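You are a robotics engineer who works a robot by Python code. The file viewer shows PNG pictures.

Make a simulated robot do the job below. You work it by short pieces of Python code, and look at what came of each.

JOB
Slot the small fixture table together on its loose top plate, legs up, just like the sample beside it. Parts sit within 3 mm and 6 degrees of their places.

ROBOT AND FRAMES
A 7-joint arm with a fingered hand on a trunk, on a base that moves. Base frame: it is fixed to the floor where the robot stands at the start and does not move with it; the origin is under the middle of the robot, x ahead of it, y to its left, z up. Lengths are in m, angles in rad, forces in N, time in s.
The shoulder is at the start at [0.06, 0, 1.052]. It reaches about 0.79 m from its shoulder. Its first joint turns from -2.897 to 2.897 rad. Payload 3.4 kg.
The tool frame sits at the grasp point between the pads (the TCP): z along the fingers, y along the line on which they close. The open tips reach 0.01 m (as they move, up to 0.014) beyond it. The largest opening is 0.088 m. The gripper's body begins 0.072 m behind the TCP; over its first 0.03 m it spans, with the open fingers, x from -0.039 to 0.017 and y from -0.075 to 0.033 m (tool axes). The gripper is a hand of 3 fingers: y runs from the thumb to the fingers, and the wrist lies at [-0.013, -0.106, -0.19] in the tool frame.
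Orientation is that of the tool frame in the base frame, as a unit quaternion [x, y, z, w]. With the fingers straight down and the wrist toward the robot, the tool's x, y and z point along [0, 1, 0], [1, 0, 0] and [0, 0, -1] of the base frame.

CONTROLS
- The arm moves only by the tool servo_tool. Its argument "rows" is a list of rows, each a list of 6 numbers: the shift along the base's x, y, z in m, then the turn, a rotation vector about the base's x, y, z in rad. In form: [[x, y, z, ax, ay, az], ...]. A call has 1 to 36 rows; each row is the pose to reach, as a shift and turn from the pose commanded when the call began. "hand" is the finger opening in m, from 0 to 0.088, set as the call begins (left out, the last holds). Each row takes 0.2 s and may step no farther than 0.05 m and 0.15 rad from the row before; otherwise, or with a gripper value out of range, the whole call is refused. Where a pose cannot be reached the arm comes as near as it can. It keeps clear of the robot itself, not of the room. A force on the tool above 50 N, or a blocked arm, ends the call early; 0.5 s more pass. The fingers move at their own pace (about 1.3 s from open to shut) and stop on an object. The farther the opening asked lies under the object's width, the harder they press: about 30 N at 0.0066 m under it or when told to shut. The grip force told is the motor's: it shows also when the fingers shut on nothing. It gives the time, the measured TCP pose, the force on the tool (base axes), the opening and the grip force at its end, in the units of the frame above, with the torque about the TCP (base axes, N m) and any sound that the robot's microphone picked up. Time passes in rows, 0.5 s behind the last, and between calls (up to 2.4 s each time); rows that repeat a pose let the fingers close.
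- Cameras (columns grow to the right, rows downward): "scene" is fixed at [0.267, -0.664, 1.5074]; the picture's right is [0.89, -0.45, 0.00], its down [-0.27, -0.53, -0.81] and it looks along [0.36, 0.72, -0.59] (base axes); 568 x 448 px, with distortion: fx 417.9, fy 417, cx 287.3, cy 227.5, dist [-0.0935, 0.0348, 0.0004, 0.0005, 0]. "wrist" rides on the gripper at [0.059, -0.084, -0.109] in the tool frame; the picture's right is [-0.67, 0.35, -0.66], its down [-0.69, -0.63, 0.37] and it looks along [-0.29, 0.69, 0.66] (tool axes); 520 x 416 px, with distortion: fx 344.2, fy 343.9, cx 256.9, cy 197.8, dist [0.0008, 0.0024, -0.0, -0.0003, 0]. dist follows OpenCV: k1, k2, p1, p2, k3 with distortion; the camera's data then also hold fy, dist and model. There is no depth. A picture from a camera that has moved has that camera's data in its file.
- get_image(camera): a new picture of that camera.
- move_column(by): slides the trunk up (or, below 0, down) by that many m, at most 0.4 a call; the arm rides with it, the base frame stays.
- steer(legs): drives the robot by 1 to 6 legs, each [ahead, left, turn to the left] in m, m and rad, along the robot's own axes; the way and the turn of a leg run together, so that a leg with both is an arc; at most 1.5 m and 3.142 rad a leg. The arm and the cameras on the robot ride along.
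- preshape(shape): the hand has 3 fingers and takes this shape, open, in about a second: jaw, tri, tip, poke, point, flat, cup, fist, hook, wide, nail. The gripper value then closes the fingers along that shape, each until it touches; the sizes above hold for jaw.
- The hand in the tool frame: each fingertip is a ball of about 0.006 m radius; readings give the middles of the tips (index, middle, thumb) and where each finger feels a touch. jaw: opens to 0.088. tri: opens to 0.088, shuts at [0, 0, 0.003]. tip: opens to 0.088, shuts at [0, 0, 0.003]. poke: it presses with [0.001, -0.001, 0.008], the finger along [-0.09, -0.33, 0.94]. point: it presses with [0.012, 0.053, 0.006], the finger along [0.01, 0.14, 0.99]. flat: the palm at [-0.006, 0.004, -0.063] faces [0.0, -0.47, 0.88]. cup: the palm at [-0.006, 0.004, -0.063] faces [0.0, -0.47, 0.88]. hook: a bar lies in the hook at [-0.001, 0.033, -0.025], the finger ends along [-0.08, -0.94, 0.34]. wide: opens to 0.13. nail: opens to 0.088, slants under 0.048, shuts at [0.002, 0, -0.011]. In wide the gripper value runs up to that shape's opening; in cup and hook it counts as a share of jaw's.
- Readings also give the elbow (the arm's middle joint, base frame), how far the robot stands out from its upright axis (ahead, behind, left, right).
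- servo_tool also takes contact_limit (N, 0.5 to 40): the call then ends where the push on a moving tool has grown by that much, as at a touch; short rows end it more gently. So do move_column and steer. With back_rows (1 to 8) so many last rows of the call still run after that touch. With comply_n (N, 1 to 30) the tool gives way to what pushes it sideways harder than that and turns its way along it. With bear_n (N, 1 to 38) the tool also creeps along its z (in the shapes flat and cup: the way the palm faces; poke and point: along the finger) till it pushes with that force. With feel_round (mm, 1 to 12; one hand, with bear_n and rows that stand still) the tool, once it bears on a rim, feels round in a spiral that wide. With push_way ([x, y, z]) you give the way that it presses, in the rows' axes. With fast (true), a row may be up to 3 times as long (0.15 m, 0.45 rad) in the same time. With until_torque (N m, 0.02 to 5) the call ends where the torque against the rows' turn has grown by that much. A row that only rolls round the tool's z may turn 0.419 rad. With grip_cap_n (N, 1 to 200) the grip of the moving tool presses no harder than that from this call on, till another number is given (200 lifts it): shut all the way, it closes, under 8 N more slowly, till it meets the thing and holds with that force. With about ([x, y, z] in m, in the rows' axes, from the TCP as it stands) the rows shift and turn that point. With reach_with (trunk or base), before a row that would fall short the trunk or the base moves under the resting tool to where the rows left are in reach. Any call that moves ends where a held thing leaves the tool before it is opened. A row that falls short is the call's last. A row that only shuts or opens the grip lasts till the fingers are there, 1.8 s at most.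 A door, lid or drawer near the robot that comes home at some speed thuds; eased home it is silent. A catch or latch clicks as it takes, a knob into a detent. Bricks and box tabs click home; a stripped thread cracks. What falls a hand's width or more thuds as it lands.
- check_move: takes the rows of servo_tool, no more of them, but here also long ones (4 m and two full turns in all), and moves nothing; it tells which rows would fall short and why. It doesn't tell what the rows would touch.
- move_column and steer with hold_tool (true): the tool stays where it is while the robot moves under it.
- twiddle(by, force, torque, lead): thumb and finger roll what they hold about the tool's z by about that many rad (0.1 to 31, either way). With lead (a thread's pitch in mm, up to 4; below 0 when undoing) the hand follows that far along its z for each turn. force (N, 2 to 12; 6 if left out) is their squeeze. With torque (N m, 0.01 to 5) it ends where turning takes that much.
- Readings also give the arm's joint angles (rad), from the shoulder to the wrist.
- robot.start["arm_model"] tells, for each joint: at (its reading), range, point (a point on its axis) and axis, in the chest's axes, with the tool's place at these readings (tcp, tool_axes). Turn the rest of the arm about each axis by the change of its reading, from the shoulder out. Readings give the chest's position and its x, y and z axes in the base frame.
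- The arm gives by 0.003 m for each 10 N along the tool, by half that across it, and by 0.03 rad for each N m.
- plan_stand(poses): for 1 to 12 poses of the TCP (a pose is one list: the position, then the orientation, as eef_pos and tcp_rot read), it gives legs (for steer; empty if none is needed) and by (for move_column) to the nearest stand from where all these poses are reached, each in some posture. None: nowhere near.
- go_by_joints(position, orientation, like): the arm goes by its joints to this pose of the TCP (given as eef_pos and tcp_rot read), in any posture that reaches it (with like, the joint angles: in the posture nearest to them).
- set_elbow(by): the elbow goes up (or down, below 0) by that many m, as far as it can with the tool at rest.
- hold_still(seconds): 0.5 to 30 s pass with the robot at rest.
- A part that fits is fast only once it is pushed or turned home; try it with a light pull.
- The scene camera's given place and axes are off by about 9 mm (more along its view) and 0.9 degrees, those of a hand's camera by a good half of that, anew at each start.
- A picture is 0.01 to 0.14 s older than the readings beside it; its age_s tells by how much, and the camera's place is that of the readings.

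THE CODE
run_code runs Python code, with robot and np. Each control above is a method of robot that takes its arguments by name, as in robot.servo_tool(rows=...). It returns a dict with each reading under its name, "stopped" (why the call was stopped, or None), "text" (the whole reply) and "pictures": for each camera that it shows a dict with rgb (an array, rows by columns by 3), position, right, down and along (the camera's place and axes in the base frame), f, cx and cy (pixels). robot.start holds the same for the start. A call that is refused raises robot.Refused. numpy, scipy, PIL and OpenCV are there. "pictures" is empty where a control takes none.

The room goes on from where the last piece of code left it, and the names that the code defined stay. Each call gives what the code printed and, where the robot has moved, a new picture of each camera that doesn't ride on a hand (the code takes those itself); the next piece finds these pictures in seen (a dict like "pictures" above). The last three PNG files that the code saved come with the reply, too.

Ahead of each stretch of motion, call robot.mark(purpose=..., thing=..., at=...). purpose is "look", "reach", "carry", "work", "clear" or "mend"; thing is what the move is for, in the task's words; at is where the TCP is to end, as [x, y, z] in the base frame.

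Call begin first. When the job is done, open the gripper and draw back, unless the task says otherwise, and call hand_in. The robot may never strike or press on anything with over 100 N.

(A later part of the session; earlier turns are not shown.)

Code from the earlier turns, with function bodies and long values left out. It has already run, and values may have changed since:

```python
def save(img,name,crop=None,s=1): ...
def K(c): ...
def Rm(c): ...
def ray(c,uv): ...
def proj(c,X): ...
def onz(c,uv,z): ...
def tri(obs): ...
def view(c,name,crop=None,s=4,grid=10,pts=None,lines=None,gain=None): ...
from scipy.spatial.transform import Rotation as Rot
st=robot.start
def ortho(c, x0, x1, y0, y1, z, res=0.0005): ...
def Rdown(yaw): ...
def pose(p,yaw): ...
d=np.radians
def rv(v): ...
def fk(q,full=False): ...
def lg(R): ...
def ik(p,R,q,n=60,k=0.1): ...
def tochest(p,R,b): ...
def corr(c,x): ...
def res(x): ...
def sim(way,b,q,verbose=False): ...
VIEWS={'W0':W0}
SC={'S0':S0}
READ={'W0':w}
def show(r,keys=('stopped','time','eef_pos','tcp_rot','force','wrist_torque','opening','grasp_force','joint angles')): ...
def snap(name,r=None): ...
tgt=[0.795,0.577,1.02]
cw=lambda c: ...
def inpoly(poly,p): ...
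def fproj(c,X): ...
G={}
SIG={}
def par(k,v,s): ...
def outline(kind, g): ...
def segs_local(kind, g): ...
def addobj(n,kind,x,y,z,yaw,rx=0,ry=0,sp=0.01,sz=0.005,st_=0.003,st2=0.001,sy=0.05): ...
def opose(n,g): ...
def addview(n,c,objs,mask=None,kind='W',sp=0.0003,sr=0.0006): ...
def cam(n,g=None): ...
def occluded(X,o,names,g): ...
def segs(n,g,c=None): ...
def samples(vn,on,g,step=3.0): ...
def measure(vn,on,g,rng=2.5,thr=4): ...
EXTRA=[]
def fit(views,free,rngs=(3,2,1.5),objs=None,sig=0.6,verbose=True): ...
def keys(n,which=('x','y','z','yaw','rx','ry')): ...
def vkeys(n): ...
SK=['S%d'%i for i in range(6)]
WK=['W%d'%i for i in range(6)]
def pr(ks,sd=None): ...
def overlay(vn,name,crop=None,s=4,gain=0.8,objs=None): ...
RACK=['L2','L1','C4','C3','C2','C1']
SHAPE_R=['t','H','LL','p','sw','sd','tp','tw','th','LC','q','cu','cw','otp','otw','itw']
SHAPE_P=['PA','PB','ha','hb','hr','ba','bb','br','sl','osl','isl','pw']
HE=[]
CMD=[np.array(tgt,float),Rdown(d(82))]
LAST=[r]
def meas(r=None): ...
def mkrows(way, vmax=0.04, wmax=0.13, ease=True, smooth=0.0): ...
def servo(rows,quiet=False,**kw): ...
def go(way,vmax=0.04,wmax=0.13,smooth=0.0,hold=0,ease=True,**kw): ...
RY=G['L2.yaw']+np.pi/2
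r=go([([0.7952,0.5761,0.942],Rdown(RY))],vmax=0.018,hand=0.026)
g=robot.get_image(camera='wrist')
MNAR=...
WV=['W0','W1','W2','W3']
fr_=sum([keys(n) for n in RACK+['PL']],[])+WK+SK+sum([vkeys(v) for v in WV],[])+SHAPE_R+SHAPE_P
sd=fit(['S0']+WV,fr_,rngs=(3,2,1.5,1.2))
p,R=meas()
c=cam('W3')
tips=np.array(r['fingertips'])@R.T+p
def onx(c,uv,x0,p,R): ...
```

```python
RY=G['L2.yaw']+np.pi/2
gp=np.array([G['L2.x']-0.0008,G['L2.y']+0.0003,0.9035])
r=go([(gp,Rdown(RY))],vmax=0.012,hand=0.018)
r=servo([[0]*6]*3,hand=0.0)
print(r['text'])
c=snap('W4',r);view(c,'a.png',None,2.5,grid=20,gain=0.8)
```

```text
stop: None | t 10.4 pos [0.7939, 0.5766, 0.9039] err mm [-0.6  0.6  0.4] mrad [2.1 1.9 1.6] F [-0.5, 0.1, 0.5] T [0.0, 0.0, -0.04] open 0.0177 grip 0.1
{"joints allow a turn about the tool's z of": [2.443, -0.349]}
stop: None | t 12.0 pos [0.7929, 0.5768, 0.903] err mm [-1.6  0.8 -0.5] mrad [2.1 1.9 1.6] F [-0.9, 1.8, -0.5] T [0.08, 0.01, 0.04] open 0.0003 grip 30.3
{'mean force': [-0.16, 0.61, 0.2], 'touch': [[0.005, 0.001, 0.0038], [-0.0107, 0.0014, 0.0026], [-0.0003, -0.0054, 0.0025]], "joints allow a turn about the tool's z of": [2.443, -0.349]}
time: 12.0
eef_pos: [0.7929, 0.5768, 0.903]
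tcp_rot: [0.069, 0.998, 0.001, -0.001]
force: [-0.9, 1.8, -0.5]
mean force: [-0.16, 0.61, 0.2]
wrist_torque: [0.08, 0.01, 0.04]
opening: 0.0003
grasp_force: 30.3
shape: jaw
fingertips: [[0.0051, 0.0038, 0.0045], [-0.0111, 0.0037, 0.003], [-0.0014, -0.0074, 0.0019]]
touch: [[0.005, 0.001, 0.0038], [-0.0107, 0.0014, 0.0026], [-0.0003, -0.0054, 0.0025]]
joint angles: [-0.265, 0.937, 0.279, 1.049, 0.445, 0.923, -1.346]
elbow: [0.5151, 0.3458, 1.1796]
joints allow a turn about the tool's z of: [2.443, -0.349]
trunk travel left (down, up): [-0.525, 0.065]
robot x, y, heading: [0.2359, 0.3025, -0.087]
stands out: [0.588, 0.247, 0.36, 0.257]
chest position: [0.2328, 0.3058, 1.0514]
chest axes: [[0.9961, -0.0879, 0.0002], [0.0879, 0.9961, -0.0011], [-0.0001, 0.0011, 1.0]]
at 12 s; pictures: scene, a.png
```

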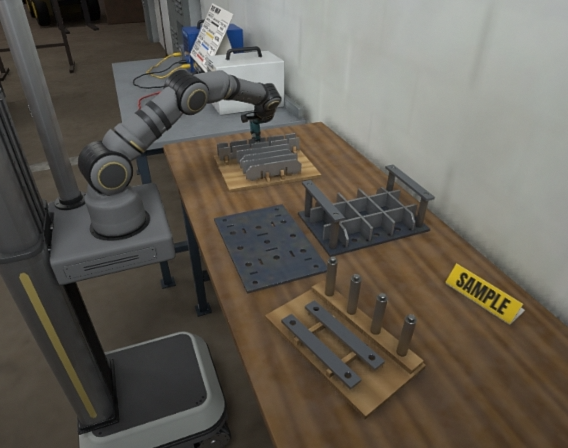

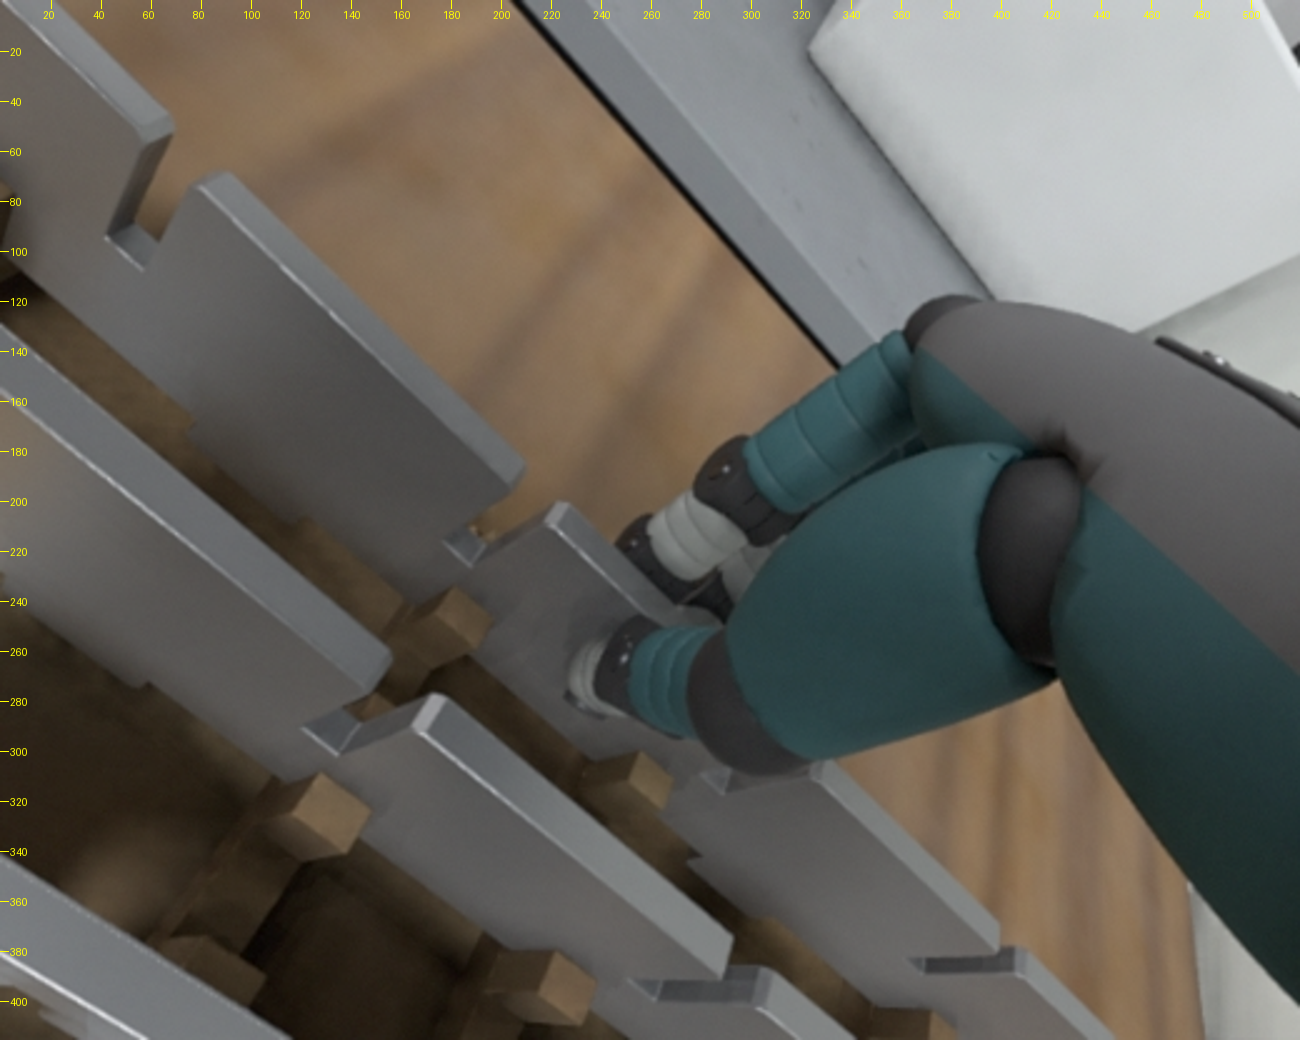

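```python
Sc=cam('S0')
print('sample plate',np.round(onz(Sc,[(298,212.7),(330,254),(429.3,228.3)],0.858),4))
for z in(0.94,0.95,0.96):
    X=onz(Sc,[(308.7,183),(335,213),(392.3,166.6),(426,193)],z);print(z,np.round(X,4).tolist(),np.linalg.norm(X[0]-X[1]),np.linalg.norm(X[0]-X[2]),X.mean(0))
X=onz(Sc,[(298,212.7),(429.3,228.3)],0.858);print(X.mean(0))
for z in (0.965,0.97):print('legs',np.round(onz(Sc,[(332.3,258.5),(356,276.5),(382,296),(411,317.5)],z),4).tolist())
PY=G['PL.yaw']
def plpt(x,y,z=0):
    R,t=opose('PL',G);return R@np.array([x,y,z])+t
hov=plpt(0.042,0,0.077)
way=[([0.7945,0.576,0.995],Rdown(RY)),([0.66,0.30,1.02],Rdown(0.35*RY+0.65*PY)),(hov+[0,0.03,0.06],Rdown(PY)),(hov,Rdown(PY))]
rows=mkrows(way,0.04,0.13,True,0.05);print(len(rows))
for rw in rows:
    p=CMD[0]+rw[:3];R=rv(rw[3:])@CMD[1];e=[p+R@np.array([s*0.14,0,0.037]) for s in(-1,1)];print(np.round(p,3),np.round(e[0],3),np.round(e[1],3))
print(robot.check_move(rows=rows)['text'])
```

```text
sample plate [[ 0.746   0.1839  0.858 ]
 [ 0.7296 -0.0094  0.858 ]
 [ 1.0251 -0.038   0.858 ]]
0.94 [[0.7809, 0.1916, 0.94], [0.7657, 0.0362, 0.94], [1.0494, 0.168, 0.94], [1.0347, 0.0092, 0.94]] 0.15613459100032917 0.26961615645485815 [0.90767946 0.10125454 0.94      ]
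0.95 [[0.7718, 0.1766, 0.95], [0.757, 0.0239, 0.95], [1.0357, 0.1534, 0.95], [1.0212, -0.0026, 0.95]] 0.1533678665988456 0.26483852457765134 [0.89641662 0.08784079 0.95      ]
0.96 [[0.7628, 0.1616, 0.96], [0.7482, 0.0117, 0.96], [1.0219, 0.1388, 0.96], [1.0077, -0.0144, 0.96]] 0.15060114219736226 0.260060892700444 [0.88515379 0.07442703 0.96      ]
[0.88553929 0.07295807 0.858     ]
legs [[0.6504, -0.1306, 0.965], [0.6624, -0.1962, 0.965], [0.6746, -0.2609, 0.965], [0.6874, -0.3257, 0.965]]
legs [[0.6469, -0.1354, 0.97], [0.6588, -0.2004, 0.97], [0.6709, -0.2645, 0.97], [0.6835, -0.3287, 0.97]]
18
[0.795 0.576 0.917] [0.933 0.557 0.88 ] [0.656 0.596 0.88 ]
[0.795 0.576 0.944] [0.933 0.557 0.907] [0.656 0.596 0.907]
[0.793 0.573 0.982] [0.931 0.552 0.945] [0.655 0.594 0.945]
[0.778 0.543 0.998] [0.914 0.507 0.961] [0.643 0.579 0.961]
[0.762 0.509 1.001] [0.892 0.456 0.964] [0.632 0.561 0.964]
[0.745 0.474 1.004] [0.867 0.406 0.967] [0.622 0.542 0.967]
[0.728 0.439 1.007] [0.841 0.357 0.97 ] [0.615 0.522 0.97 ]
[0.711 0.405 1.01 ] [0.813 0.309 0.973] [0.609 0.501 0.973]
[0.694 0.37  1.014] [0.784 0.263 0.977] [0.605 0.478 0.977]
[0.677 0.336 1.017] [0.753 0.218 0.98 ] [0.602 0.454 0.98 ]
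[0.663 0.3   1.018] [0.723 0.174 0.981] [0.603 0.427 0.981]
[0.659 0.262 1.014] [0.703 0.129 0.977] [0.615 0.395 0.977]
[0.658 0.224 1.009] [0.686 0.087 0.972] [0.63  0.361 0.972]
[0.657 0.186 1.003] [0.668 0.046 0.966] [0.646 0.325 0.966]
[0.656 0.148 0.996] [0.651 0.008 0.959] [0.661 0.288 0.959]
[0.655 0.12  0.971] [ 0.642 -0.02   0.934] [0.668 0.259 0.934]
[0.655 0.107 0.947] [ 0.642 -0.032  0.91 ] [0.668 0.247 0.91 ]
[0.655 0.101 0.935] [ 0.642 -0.038  0.898] [0.668 0.241 0.898]
every row is in reach
fingertips at the last pose, as now bent (base frame): [[0.66, 0.106, 0.931], [0.658, 0.09, 0.932], [0.647, 0.101, 0.933]]
at 12 s; pictures: scene
```

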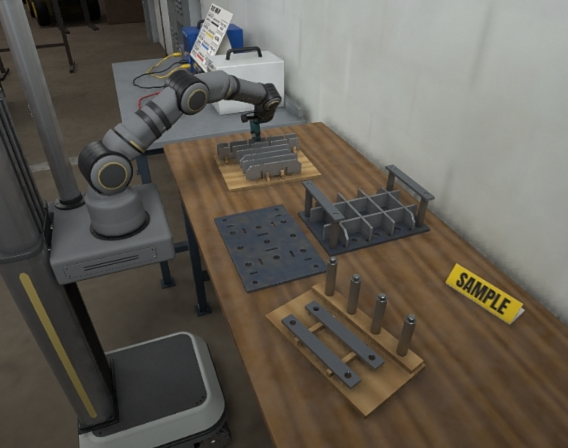

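```python
robot.mark(purpose='carry',thing='long rib',at=list(map(float,plpt(0.042,0,0.030))))
r=go(way,0.03,0.10,0.05,hold=2)
print(r['text'])
c=snap('W5',r);view(c,'a.png',None,2.5,grid=20,gain=0.8)
```

```text
stop: None | t 18.0 pos [0.6551, 0.1014, 0.9358] err mm [-0.1  0.2  0.6] mrad [-0.3 -5.7  6.6] F [-0.8, -0.6, -6.9] T [0.02, -0.02, 0.01] open 0.0003 grip 30.3
{'mean force': [-0.02, -0.13, -5.68], 'touch': [[0.005, 0.0015, 0.0042], [-0.0108, 0.0006, 0.003], [0.0006, -0.0055, 0.0034]], "joints allow a turn about the tool's z of": [0.175, -3.142]}
time: 18.0
eef_pos: [0.6551, 0.1014, 0.9358]
tcp_rot: [0.737, 0.676, 0.002, 0.002]
force: [-0.8, -0.6, -6.9]
mean force: [-0.02, -0.13, -5.68]
wrist_torque: [0.02, -0.02, 0.01]
opening: 0.0003
grasp_force: 30.3
shape: jaw
fingertips: [[0.0051, 0.0038, 0.0045], [-0.0096, 0.0039, 0.0025], [0.0002, -0.007, 0.0024]]
touch: [[0.005, 0.0015, 0.0042], [-0.0108, 0.0006, 0.003], [0.0006, -0.0055, 0.0034]]
joint angles: [0.424, 0.136, -0.159, 2.159, 0.932, 0.45, -1.353]
elbow: [0.3486, 0.2604, 1.3069]
joints allow a turn about the tool's z of: [0.175, -3.142]
trunk travel left (down, up): [-0.525, 0.065]
robot x, y, heading: [0.2359, 0.3025, -0.087]
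stands out: [0.478, 0.247, 0.255, 0.257]
chest position: [0.2336, 0.3043, 1.052]
chest axes: [[0.9961, -0.088, 0.0001], [0.088, 0.9961, -0.0001], [0.0, 0.0001, 1.0]]
at 18 s; pictures: scene, a.png
```

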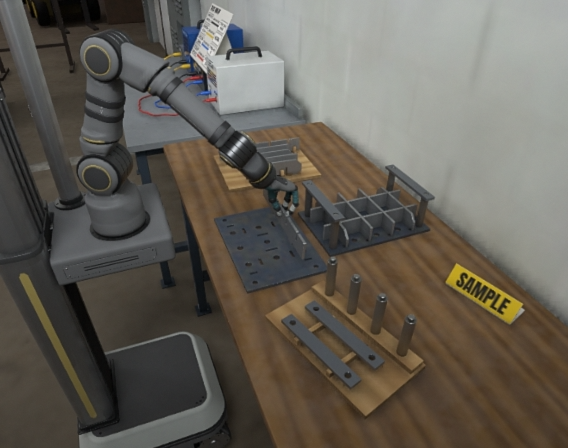

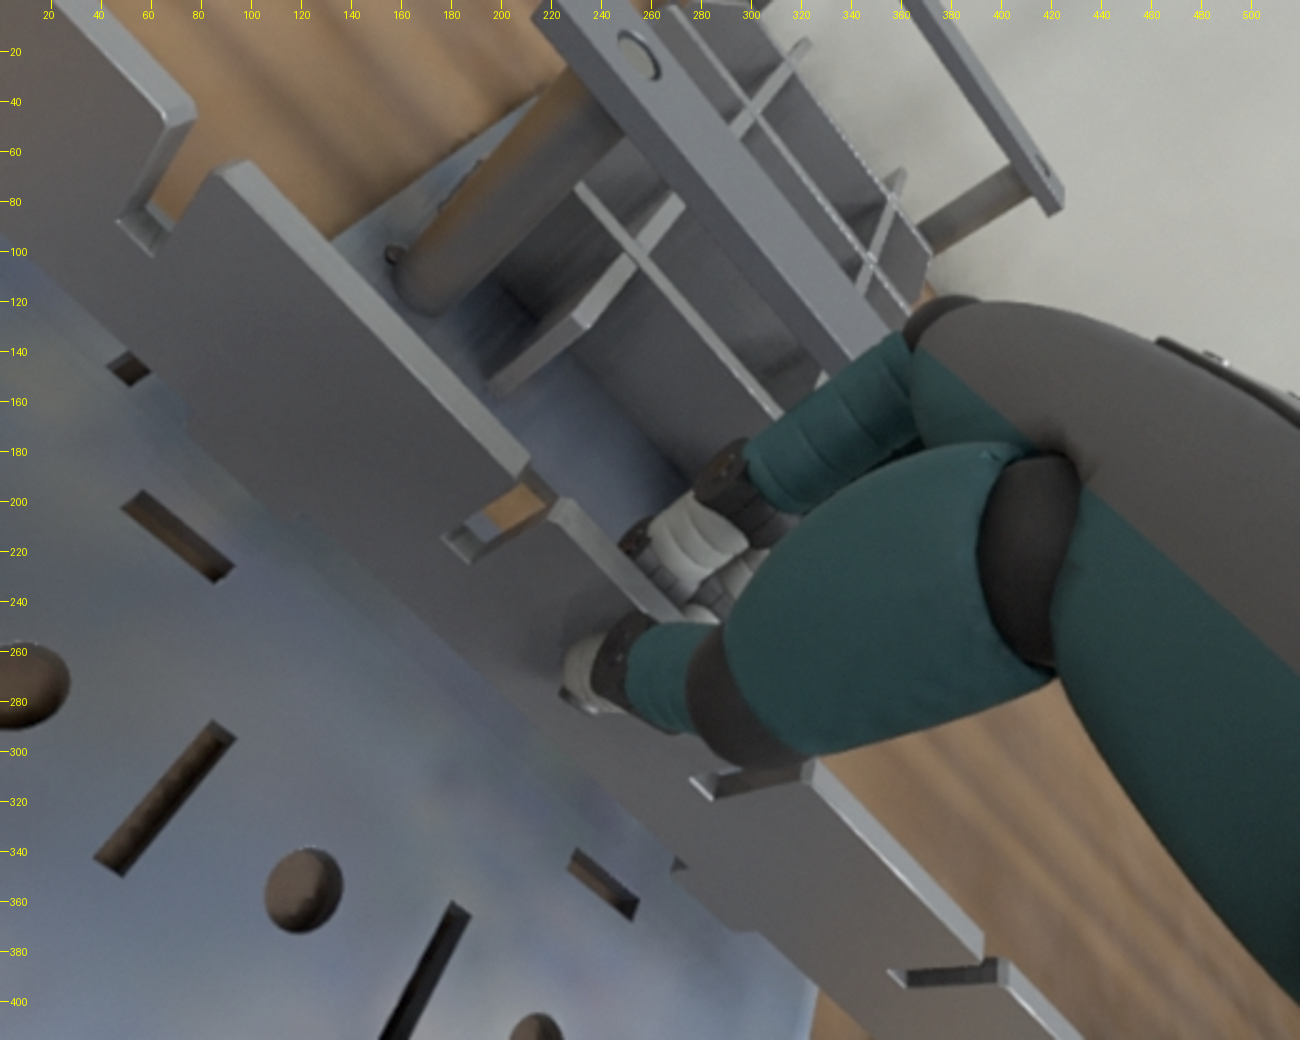

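```python
SC['S5']=seen['scene']
MSHUT=[[(219,278),(223,255),(240,243),(258,240),(243,214),(256,198),(274,184),(294,170),(360,127),(380,113),(520,140),(520,405),(424,276),(330,306),(305,314),(282,302),(260,296),(232,290)]]
for n in('W0','W1','W2','W3'):
    for i in range(6):SIG['v%s.%d'%(n,i)]=(0,0.0008 if i<3 else 0.0007)
def addview2(n,objs,mask): addview(n,VIEWS[n],objs,mask,sp=0.0007,sr=0.0008)
addobj('L2g','long',*[G['L2.'+k] for k in('x','y','z','yaw')],st_=0.03,st2=0.01)
addview2('W4',['L2g','L1','C4'],MSHUT)
def held(n,kind,off,r=None,st_=0.05,st2=0.05):
    p,R=meas(r);X=p+R@np.array(off);addobj(n,kind,X[0],X[1],X[2],np.arctan2(-R[1,0],-R[0,0]),st_=st_,st2=st2,sp=0.005)
held('L2h','long',[-0.001,-0.002,0.030])
addview2('W5',['L2h','PL'],MSHUT)
addview('S5',SC['S5'],['L2h','PL'],[[(322,255),(342,255),(342,300),(322,300)],[(262,170),(302,170),(302,218),(270,218)]],'S')
sd=fit(['W4'],keys('L2g')+vkeys('W4'),rngs=(6,4,3,2,1.5))
sd=fit(['W5'],keys('L2h'),rngs=(8,6,4,3,2,1.5),objs=['L2h'])
sd=fit(['W5'],vkeys('W5')+keys('PL')+keys('L2h'),rngs=(5,4,3,2,1.5))
WV=['W0','W1','W2','W3','W4','W5']
fr_=sum([keys(n) for n in RACK+['PL','L2g','L2h']],[])+WK+SK+sum([vkeys(v) for v in WV],[])+SHAPE_R+SHAPE_P
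sd=fit(['S0','S5']+WV,fr_,rngs=(3,2,1.5,1.2))
pr(SHAPE_R,sd);pr(SHAPE_P,sd);pr(WK,sd);pr(SK,sd)
for n in ['L2','L2g','L1','PL','L2h']:pr(keys(n),sd)
for n in WV:pr(vkeys(n))
overlay('W5','a.png');overlay('S5','b.png')
```

```text
W4/L2g:510,0.14 W4/L1:417,0.15 W4/C4:65,0.70
W5/L2h:458,0.12
W5/L2h:458,0.12 W5/PL:213,0.28
S0/L2:61,0.32 S0/L1:78,0.37 S0/C4:42,0.43 S0/C3:45,0.44 S0/C2:46,0.44 S0/C1:67,0.37 S0/PL:365,0.17 S5/L2h:45,0.17 S5/PL:281,0.17 W0/L2:46,0.31 W0/L1:166,0.20 W0/C4:100,0.14 W0/C3:90,0.14 W0/C2:91,0.15 W0/C1:78,0.19 W0/PL:261,0.09 W1/L2:226,0.14 W1/L1:245,0.14 W1/C4:83,0.11 W1/C3:37,0.14 W1/C2:58,0.17 W1/C1:63,0.10 W2/L2:310,0.17 W2/L1:226,0.12 W2/C4:14,0.09 W3/L2:431,0.15 W3/L1:338,0.10 W3/C4:47,0.19 W4/L2g:499,0.13 W4/L1:412,0.10 W4/C4:64,0.37 W5/L2h:449,0.12 W5/PL:242,0.09
t=6.09±0.03, H=43.18±0.18, LL=279.17±0.64, p=65.89±0.14, sw=6.87±0.06, sd=20.95±0.12, tp=65.94±0.21, tw=22.87±0.61, th=6.88±0.18, LC=179.49±0.76, q=39.94±0.14, cu=17.21±1.17, cw=18.03±0.85, otp=68.09±0.46, otw=17.56±2.29, itw=30.64±2.68
PA=300.03±0.65, PB=200.16±0.56, ha=129.83±0.38, hb=74.96±0.31, hr=5.41±0.20, ba=65.82±0.20, bb=70.07±0.34, br=7.72±0.08, sl=24.20±0.36, osl=18.50±0.89, isl=30.31±0.28, pw=6.32±0.09
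W0=7.03±1.39, W1=3.98±1.18, W2=2.06±1.28, W3=0.38±1.07, W4=1.32±0.77, W5=-3.29±1.05
S0=-4.27±1.86, S1=-12.98±2.23, S2=4.70±2.15, S3=-0.79±2.75, S4=-5.22±2.41, S5=12.11±3.01
L2.x=795.53±0.56, L2.y=575.98±0.56, L2.z=873.24±1.44, L2.yaw=-138.10±1.71, L2.rx=0.62±2.01, L2.ry=-0.13±0.81
L2g.x=795.27±0.57, L2g.y=575.46±0.57, L2g.z=873.35±1.45, L2g.yaw=-136.22±2.10, L2g.rx=-18.26±3.06, L2g.ry=-0.16±1.82
L1.x=790.29±0.56, L1.y=538.22±0.56, L1.z=873.21±1.44, L1.yaw=-138.20±1.71, L1.rx=-0.98±1.57, L1.ry=-0.01±0.83
PL.x=613.59±0.83, PL.y=105.83±0.79, PL.z=858.95±1.48, PL.yaw=-91.69±1.86, PL.rx=0.23±0.48, PL.ry=0.09±0.49
L2h.x=651.46±0.84, L2h.y=101.96±0.80, L2h.z=905.21±1.47, L2h.yaw=-1680.52±2.11, L2h.rx=-68.57±3.61, L2h.ry=25.51±1.75
vW0.0=-0.02, vW0.1=0.02, vW0.2=-0.04, vW0.3=-0.03, vW0.4=0.19, vW0.5=0.13
vW1.0=-0.03, vW1.1=0.33, vW1.2=-0.06, vW1.3=-0.69, vW1.4=-0.20, vW1.5=-0.05
vW2.0=0.13, vW2.1=0.40, vW2.2=-0.09, vW2.3=-0.81, vW2.4=0.18, vW2.5=-0.27
vW3.0=0.07, vW3.1=-0.14, vW3.2=-0.28, vW3.3=0.30, vW3.4=-0.45, vW3.5=0.18
vW4.0=-0.03, vW4.1=-0.06, vW4.2=0.25, vW4.3=0.59, vW4.4=0.29, vW4.5=-0.13
vW5.0=0.05, vW5.1=-0.45, vW5.2=0.28, vW5.3=0.67, vW5.4=0.06, vW5.5=-0.02
at 18 s; pictures: a.png, b.png
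```

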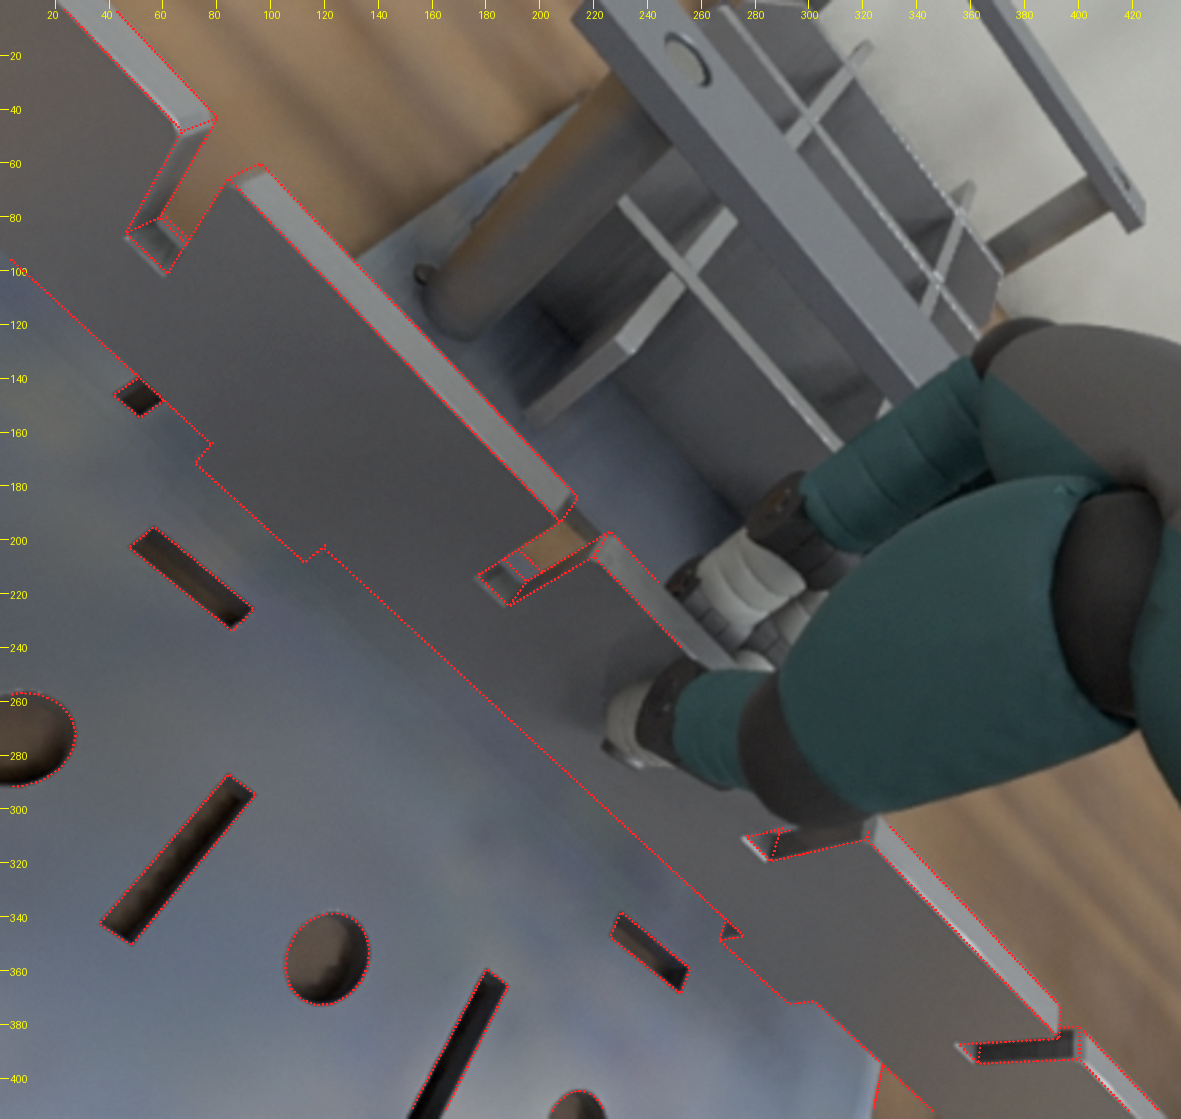

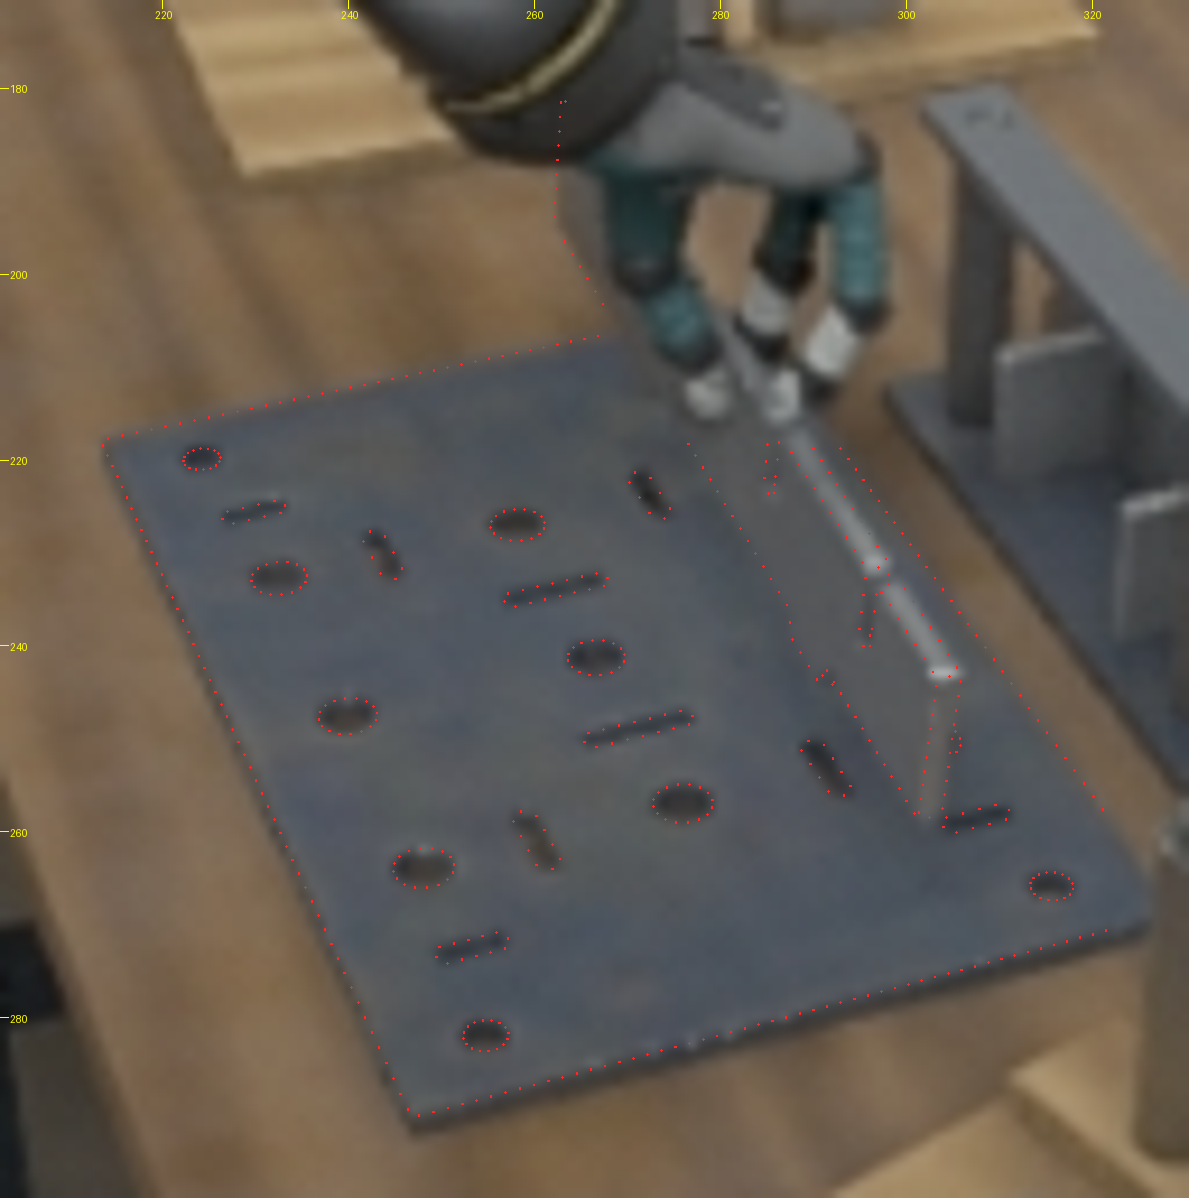

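```python
def want(x,y,h,dyaw,pl='PL'):
    return rv([0,0,G[pl+'.yaw']+dyaw]),opose(pl,G)[1]+rv([0,0,G[pl+'.yaw']])@np.array([x,y,h])
def toolfor(n,Rd,td):
    Rh,th=opose(n,G);T=Rd@Rh.T
    return td+T@(CMD[0]-th),T@CMD[1]
def rel(n,x,y,dyaw,pl='PL'):
    Rd,td=want(x,y,0,dyaw,pl);Rh,th=opose(n,G)
    print(n,'offset along,across,up mm',np.round(Rd.T@(th-td)*1000,2),'roll,pitch,yaw mrad',np.round(lg(Rd.T@Rh)*1000,1))
rel('L2h',0.04,0,-np.pi/2)
tp_=toolfor('L2h',*want(0.04,0,0.0105,-np.pi/2));print(tp_[0],lg(tp_[1]@CMD[1].T))
r=go([tp_],0.012,0.03,hold=1)
c=snap('W6',r)
Rd,td=want(0.04,0,0.0105,-np.pi/2)
addobj('L2i','long',*td,G['PL.yaw']-np.pi/2,st_=0.05,st2=0.05,sp=0.005)
addview2('W6',['L2i','PL'],MSHUT)
sd=fit(['W6'],keys('L2i')+vkeys('W6'),rngs=(6,4,3,2,1.5,1.2))
rel('L2i',0.04,0,-np.pi/2);pr(vkeys('W6'))
overlay('W6','a.png');view(c,'b.png',(40,120,200,260),7,gain=0.7)
```

```text
L2h offset along,across,up mm [ 0.39 -1.93 46.26] roll,pitch,yaw mrad [-68.3  26.1 -18. ]
[0.6552122  0.10243726 0.89958938] [-0.03227043 -0.06565887  0.01803374]
stop: None | t 19.6 pos [0.6558, 0.101, 0.8985] err mm [ 0.6 -1.4 -1.1] mrad [ 0.9 -0.8 -0.1] F [-0.3, -0.5, -5.5] T [0.04, -0.02, 0.01] open 0.0003 grip 30.2
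{'touch': [[0.0042, 0.0016, 0.0036], [-0.0087, 0.0015, 0.003], [0.0001, -0.005, 0.0026]], "joints allow a turn about the tool's z of": [0.349, -3.316]}
W6/L2i:537,0.11 W6/PL:261,0.14
L2i offset along,across,up mm [0.25 1.32 8.57] roll,pitch,yaw mrad [-9.8 16.1 31.3]
vW6.0=0.22, vW6.1=-0.22, vW6.2=-0.44, vW6.3=0.71, vW6.4=0.93, vW6.5=0.45
at 20 s; pictures: scene, a.png, b.png
```

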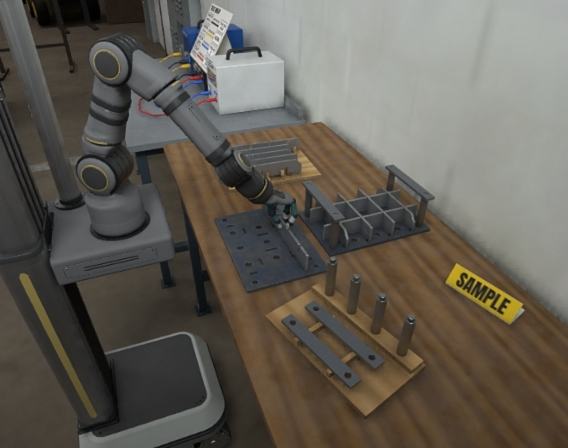

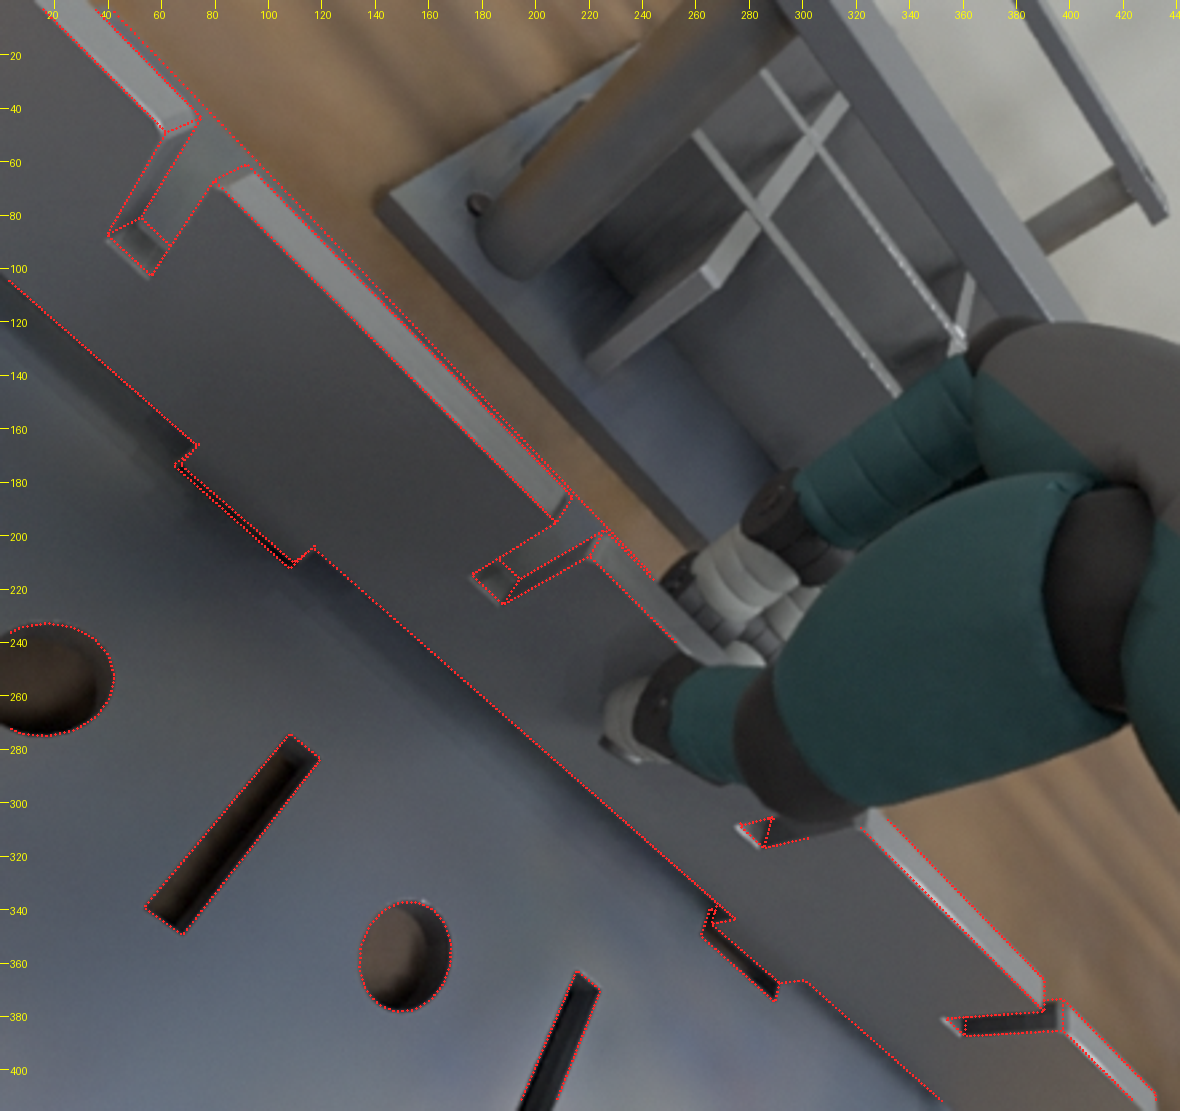

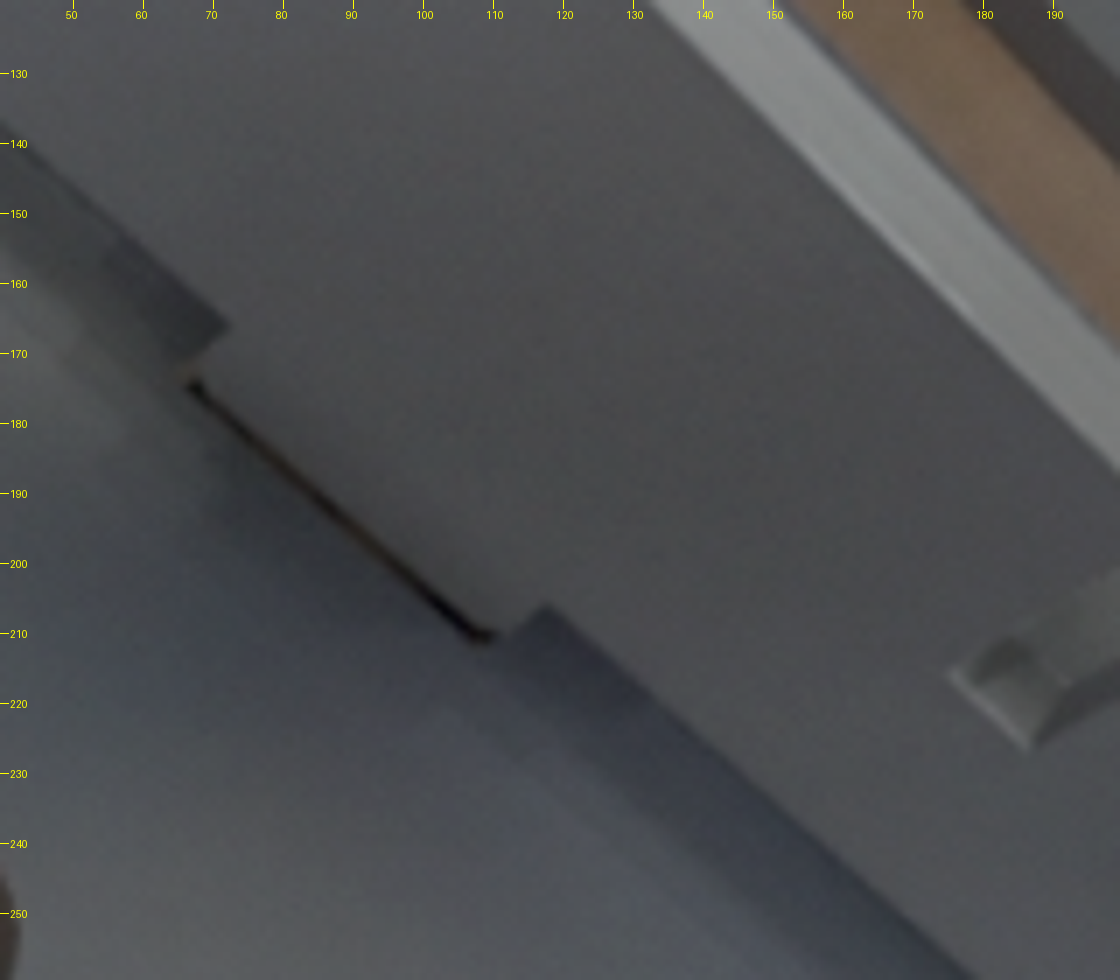

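```python
WV+=['W6']
fr_=sum([keys(n) for n in RACK+['PL','L2g','L2h','L2i']],[])+WK+SK+sum([vkeys(v) for v in WV],[])+SHAPE_R+SHAPE_P
sd=fit(['S0','S5']+WV,fr_,rngs=(1.5,1.2),verbose=False)
pr(SHAPE_R,sd);pr(SHAPE_P,sd);pr(WK,sd);pr(keys('PL'),sd)
rel('L2i',0.04,0,-np.pi/2)
NV=[7]
def look(kind,x,y,h,dyaw,others=(),mask=None,rngs=(6,4,3,2,1.5,1.2),img=True,guess=None):
    n='W%d'%NV[0];on='H%d'%NV[0];NV[0]+=1
    snap(n,LAST[0])
    Rd,td=want(x,y,h,dyaw)
    addobj(on,kind,*td,G['PL.yaw']+dyaw,st_=0.05,st2=0.05,sp=0.005)
    addview2(n,[on,'PL']+list(others),MSHUT if mask is None else mask)
    fit([n],keys(on)+vkeys(n),rngs=rngs)
    rel(on,x,y,dyaw);pr(vkeys(n))
    if img:overlay(n,'a.png',(0,0,520,416),2.5)
    return on
tp_=toolfor('L2i',*want(0.04,0,0.0083,-np.pi/2))
r=go([tp_],0.003,0.012,hold=1)
on=look('long',0.04,0,0.0083,-np.pi/2)
```

```text
t=6.09±0.03, H=43.15±0.17, LL=278.97±0.61, p=65.82±0.13, sw=6.88±0.06, sd=20.95±0.11, tp=65.87±0.17, tw=23.54±0.32, th=6.98±0.13, LC=179.37±0.76, q=39.91±0.12, cu=17.21±1.17, cw=18.01±0.85, otp=68.06±0.46, otw=17.58±2.28, itw=30.63±2.68
PA=299.69±0.60, PB=199.94±0.49, ha=129.70±0.36, hb=74.89±0.31, hr=5.40±0.20, ba=65.82±0.16, bb=70.04±0.34, br=7.78±0.05, sl=24.25±0.30, osl=18.48±0.89, isl=30.28±0.18, pw=6.34±0.07
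W0=6.85±1.28, W1=4.21±1.14, W2=1.96±1.20, W3=0.48±1.01, W4=1.29±0.74, W5=-3.10±0.99
PL.x=613.75±0.71, PL.y=106.34±0.68, PL.z=859.12±1.40, PL.yaw=-91.12±1.70, PL.rx=0.21±0.47, PL.ry=0.09±0.49
L2i offset along,across,up mm [0.28 1.31 8.53] roll,pitch,yaw mrad [-9.4 16.3 30.9]
stop: None | t 21.4 pos [0.6537, 0.1016, 0.8997] err mm [ 0.  -1.8  0.3] mrad [-4.1 -1.   1.8] F [0.0, -0.7, -6.1] T [0.03, -0.01, 0.01] open 0.0003 grip 29.8
{'touch': [[0.0058, 0.0012, 0.0043], [-0.0083, 0.0017, 0.0031], [-0.0001, -0.0046, 0.0033]], "joints allow a turn about the tool's z of": [0.175, -3.316]}
W7/H7:540,0.10 W7/PL:235,0.08
H7 offset along,across,up mm [ 0.98 -1.39  9.25] roll,pitch,yaw mrad [ 0.1  1.9 -2.1]
vW7.0=-0.18, vW7.1=-0.16, vW7.2=0.40, vW7.3=0.42, vW7.4=-0.11, vW7.5=0.21
at 21 s; pictures: scene, a.png
```

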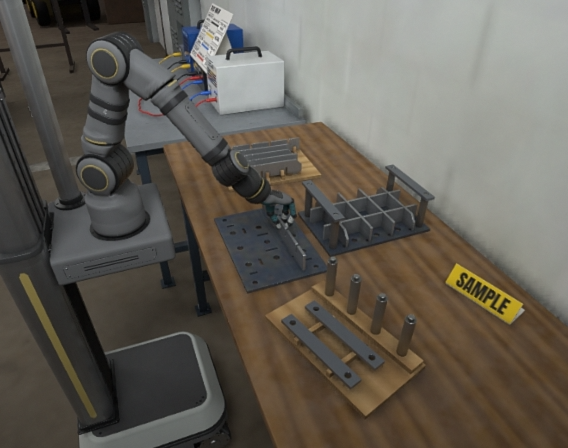

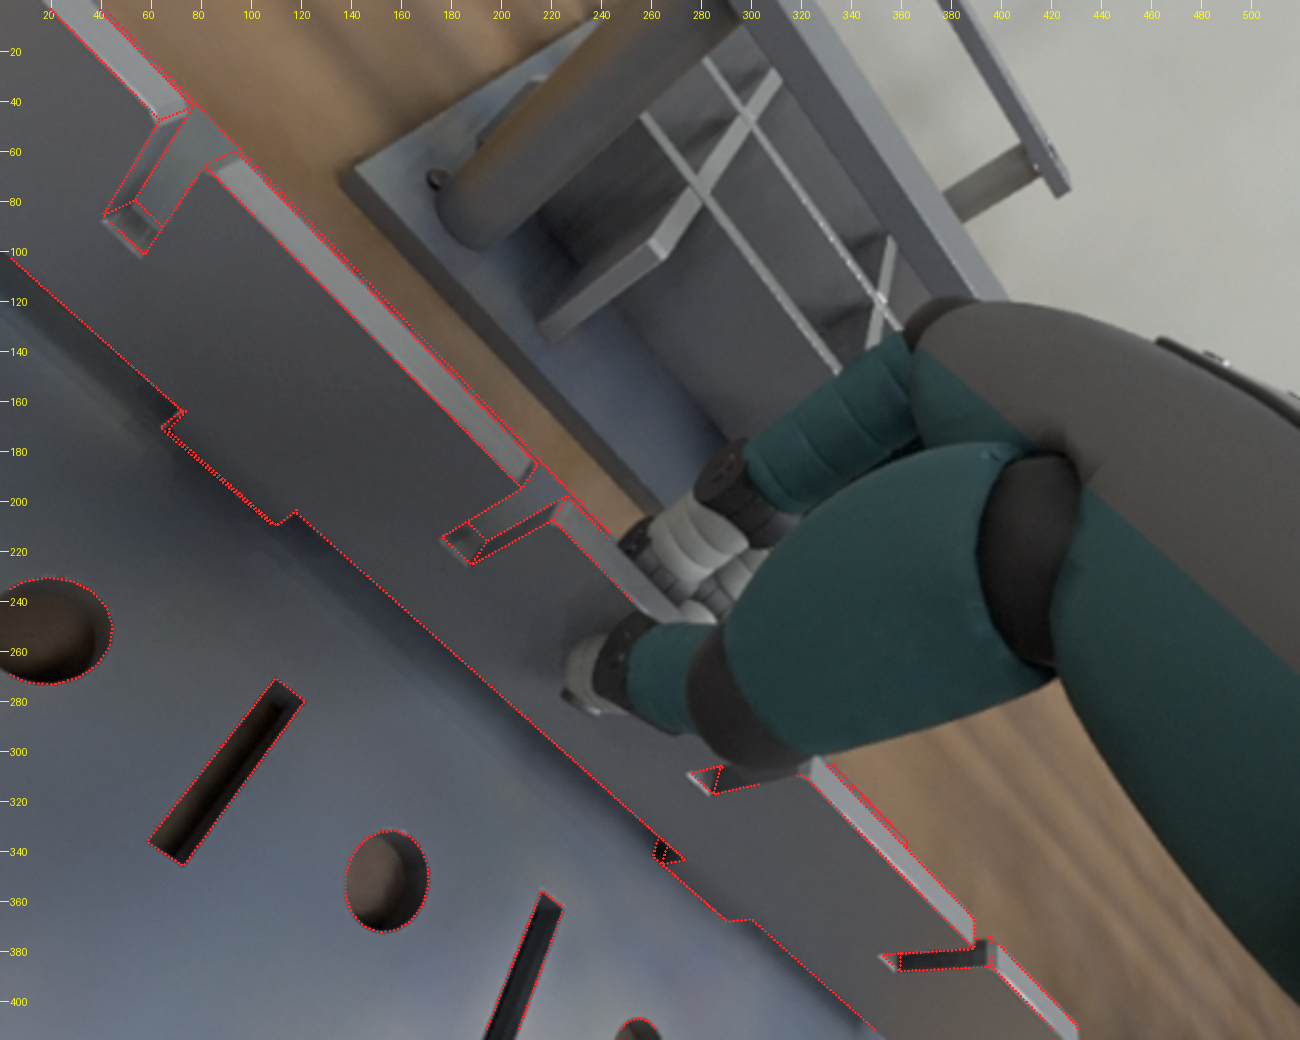

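```python
def lower(on,x,y,dyaw,h0,h1,step=0.001,rot=False,pre=2,**kw):
    Rd,td=want(x,y,h0,dyaw);Rh,th=opose(on,G)
    if rot: p,R=toolfor(on,Rd,td)
    else: p,R=CMD[0]+td-th,CMD[1]
    r0=np.r_[p-CMD[0],lg(R@CMD[1].T)]
    n=int(np.ceil((h0-h1)/step))
    rows=[list(map(float,r0))]*pre+[list(map(float,r0-[0,0,(h0-h1)*(i+1)/n,0,0,0])) for i in range(n)]
    return servo(rows,**kw)
r=lower(on,0.04,0,-np.pi/2,0.0085,-0.001,contact_limit=4)
on=look('long',0.04,0,0.003,-np.pi/2,rngs=(10,8,6,4,3,2,1.5,1.2))
```

```text
stop: None | t 24.3 pos [0.6551, 0.1036, 0.8908] err mm [-0.1 -0.6  1.7] mrad [-4.1 -1.   1.8] F [-1.3, -2.1, -3.5] T [-0.02, 0.03, 0.0] open 0.0003 grip 29.9
{'touch': [[0.0045, 0.0011, 0.0035], [-0.0091, 0.0006, 0.0032], [-0.0001, -0.0048, 0.0026]], "joints allow a turn about the tool's z of": [0.175, -3.316]}
W8/H8:394,0.13 W8/PL:297,0.11
H8 offset along,across,up mm [-0.45  0.14  1.25] roll,pitch,yaw mrad [-20.   -1.2   2.5]
vW8.0=-0.21, vW8.1=-0.29, vW8.2=0.74, vW8.3=0.20, vW8.4=0.24, vW8.5=0.31
at 24 s; pictures: scene, a.png
```

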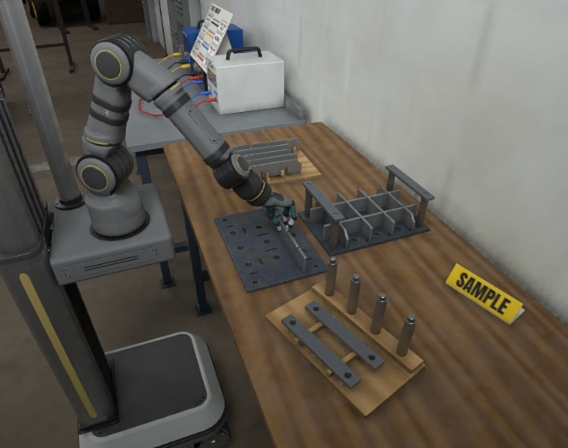

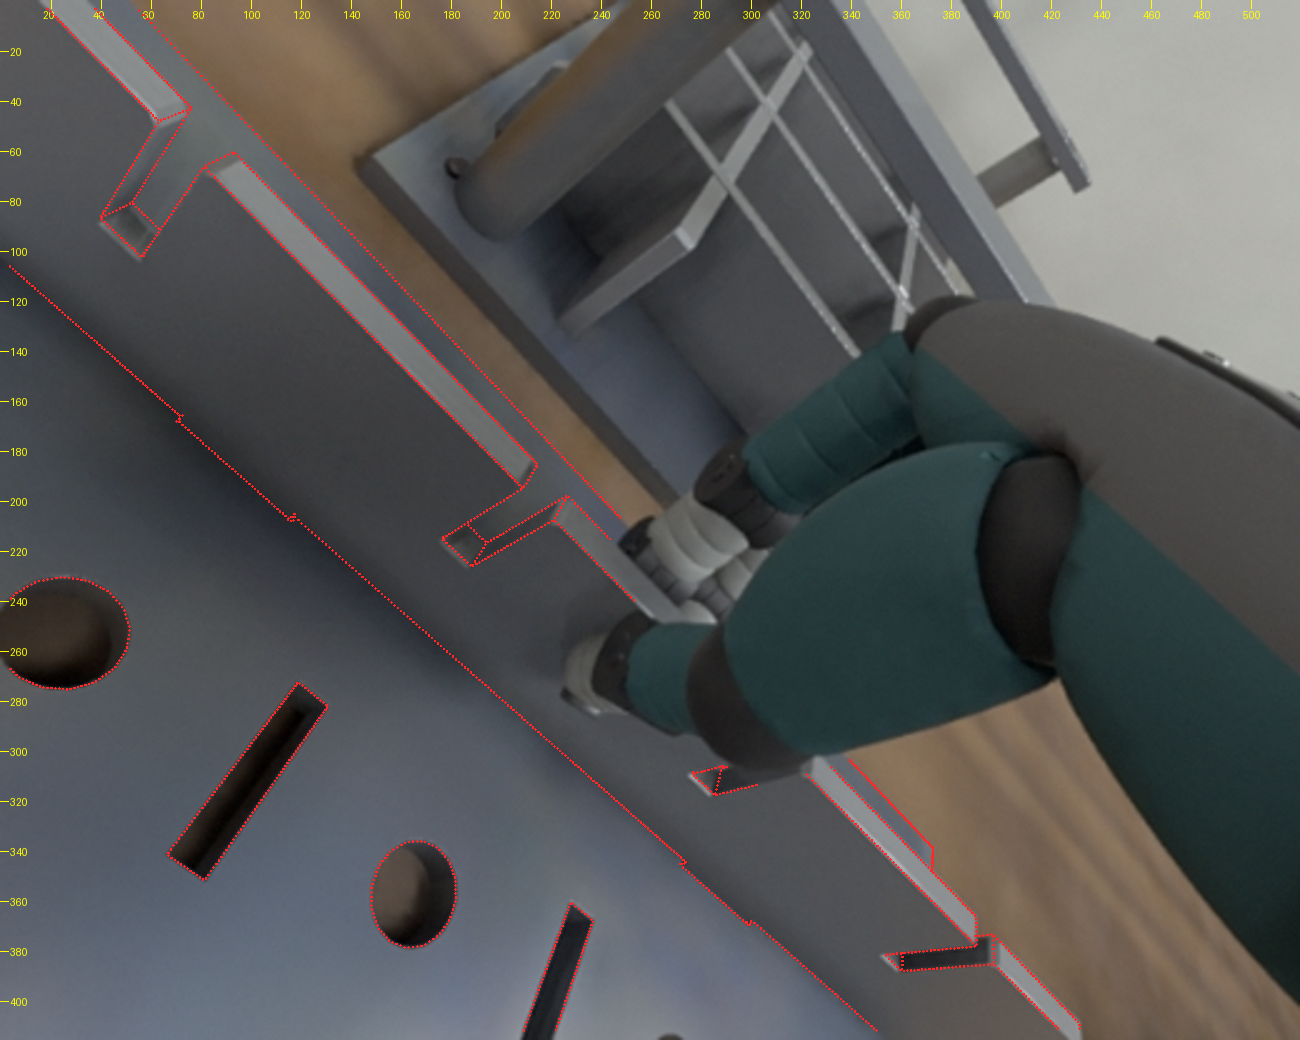

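```python
robot.mark(purpose='work',thing='long rib',at=list(map(float,CMD[0]-[0,0,0.003])))
r=servo([[0,-0.0003,-0.001*i,0,0,0] for i in(1,2,3,3.5,3.5,3.5)])
on=look('long',0.04,0,0.0,-np.pi/2,rngs=(4,3,2,1.5,1.2))
```

```text
stop: None | t 25.6 pos [0.656, 0.1036, 0.8897] err mm [ 0.8 -0.3  4.1] mrad [-5.6 -2.4  1.8] F [-1.4, -1.7, 4.8] T [0.02, -0.02, 0.0] open 0.0003 grip 30.2
{'mean force': [-0.81, -0.87, 4.29], 'touch': [[0.0049, 0.0017, 0.0042], [-0.0089, 0.0009, 0.003], [0.0006, -0.0051, 0.003]], "joints allow a turn about the tool's z of": [0.175, -3.316]}
W9/H9:388,0.10 W9/PL:293,0.10
H9 offset along,across,up mm [-0.96 -0.2   1.03] roll,pitch,yaw mrad [-2.9  5.4  5.5]
vW9.0=-0.41, vW9.1=-0.39, vW9.2=0.04, vW9.3=0.14, vW9.4=-0.97, vW9.5=-1.41
at 26 s; pictures: scene, a.png
```

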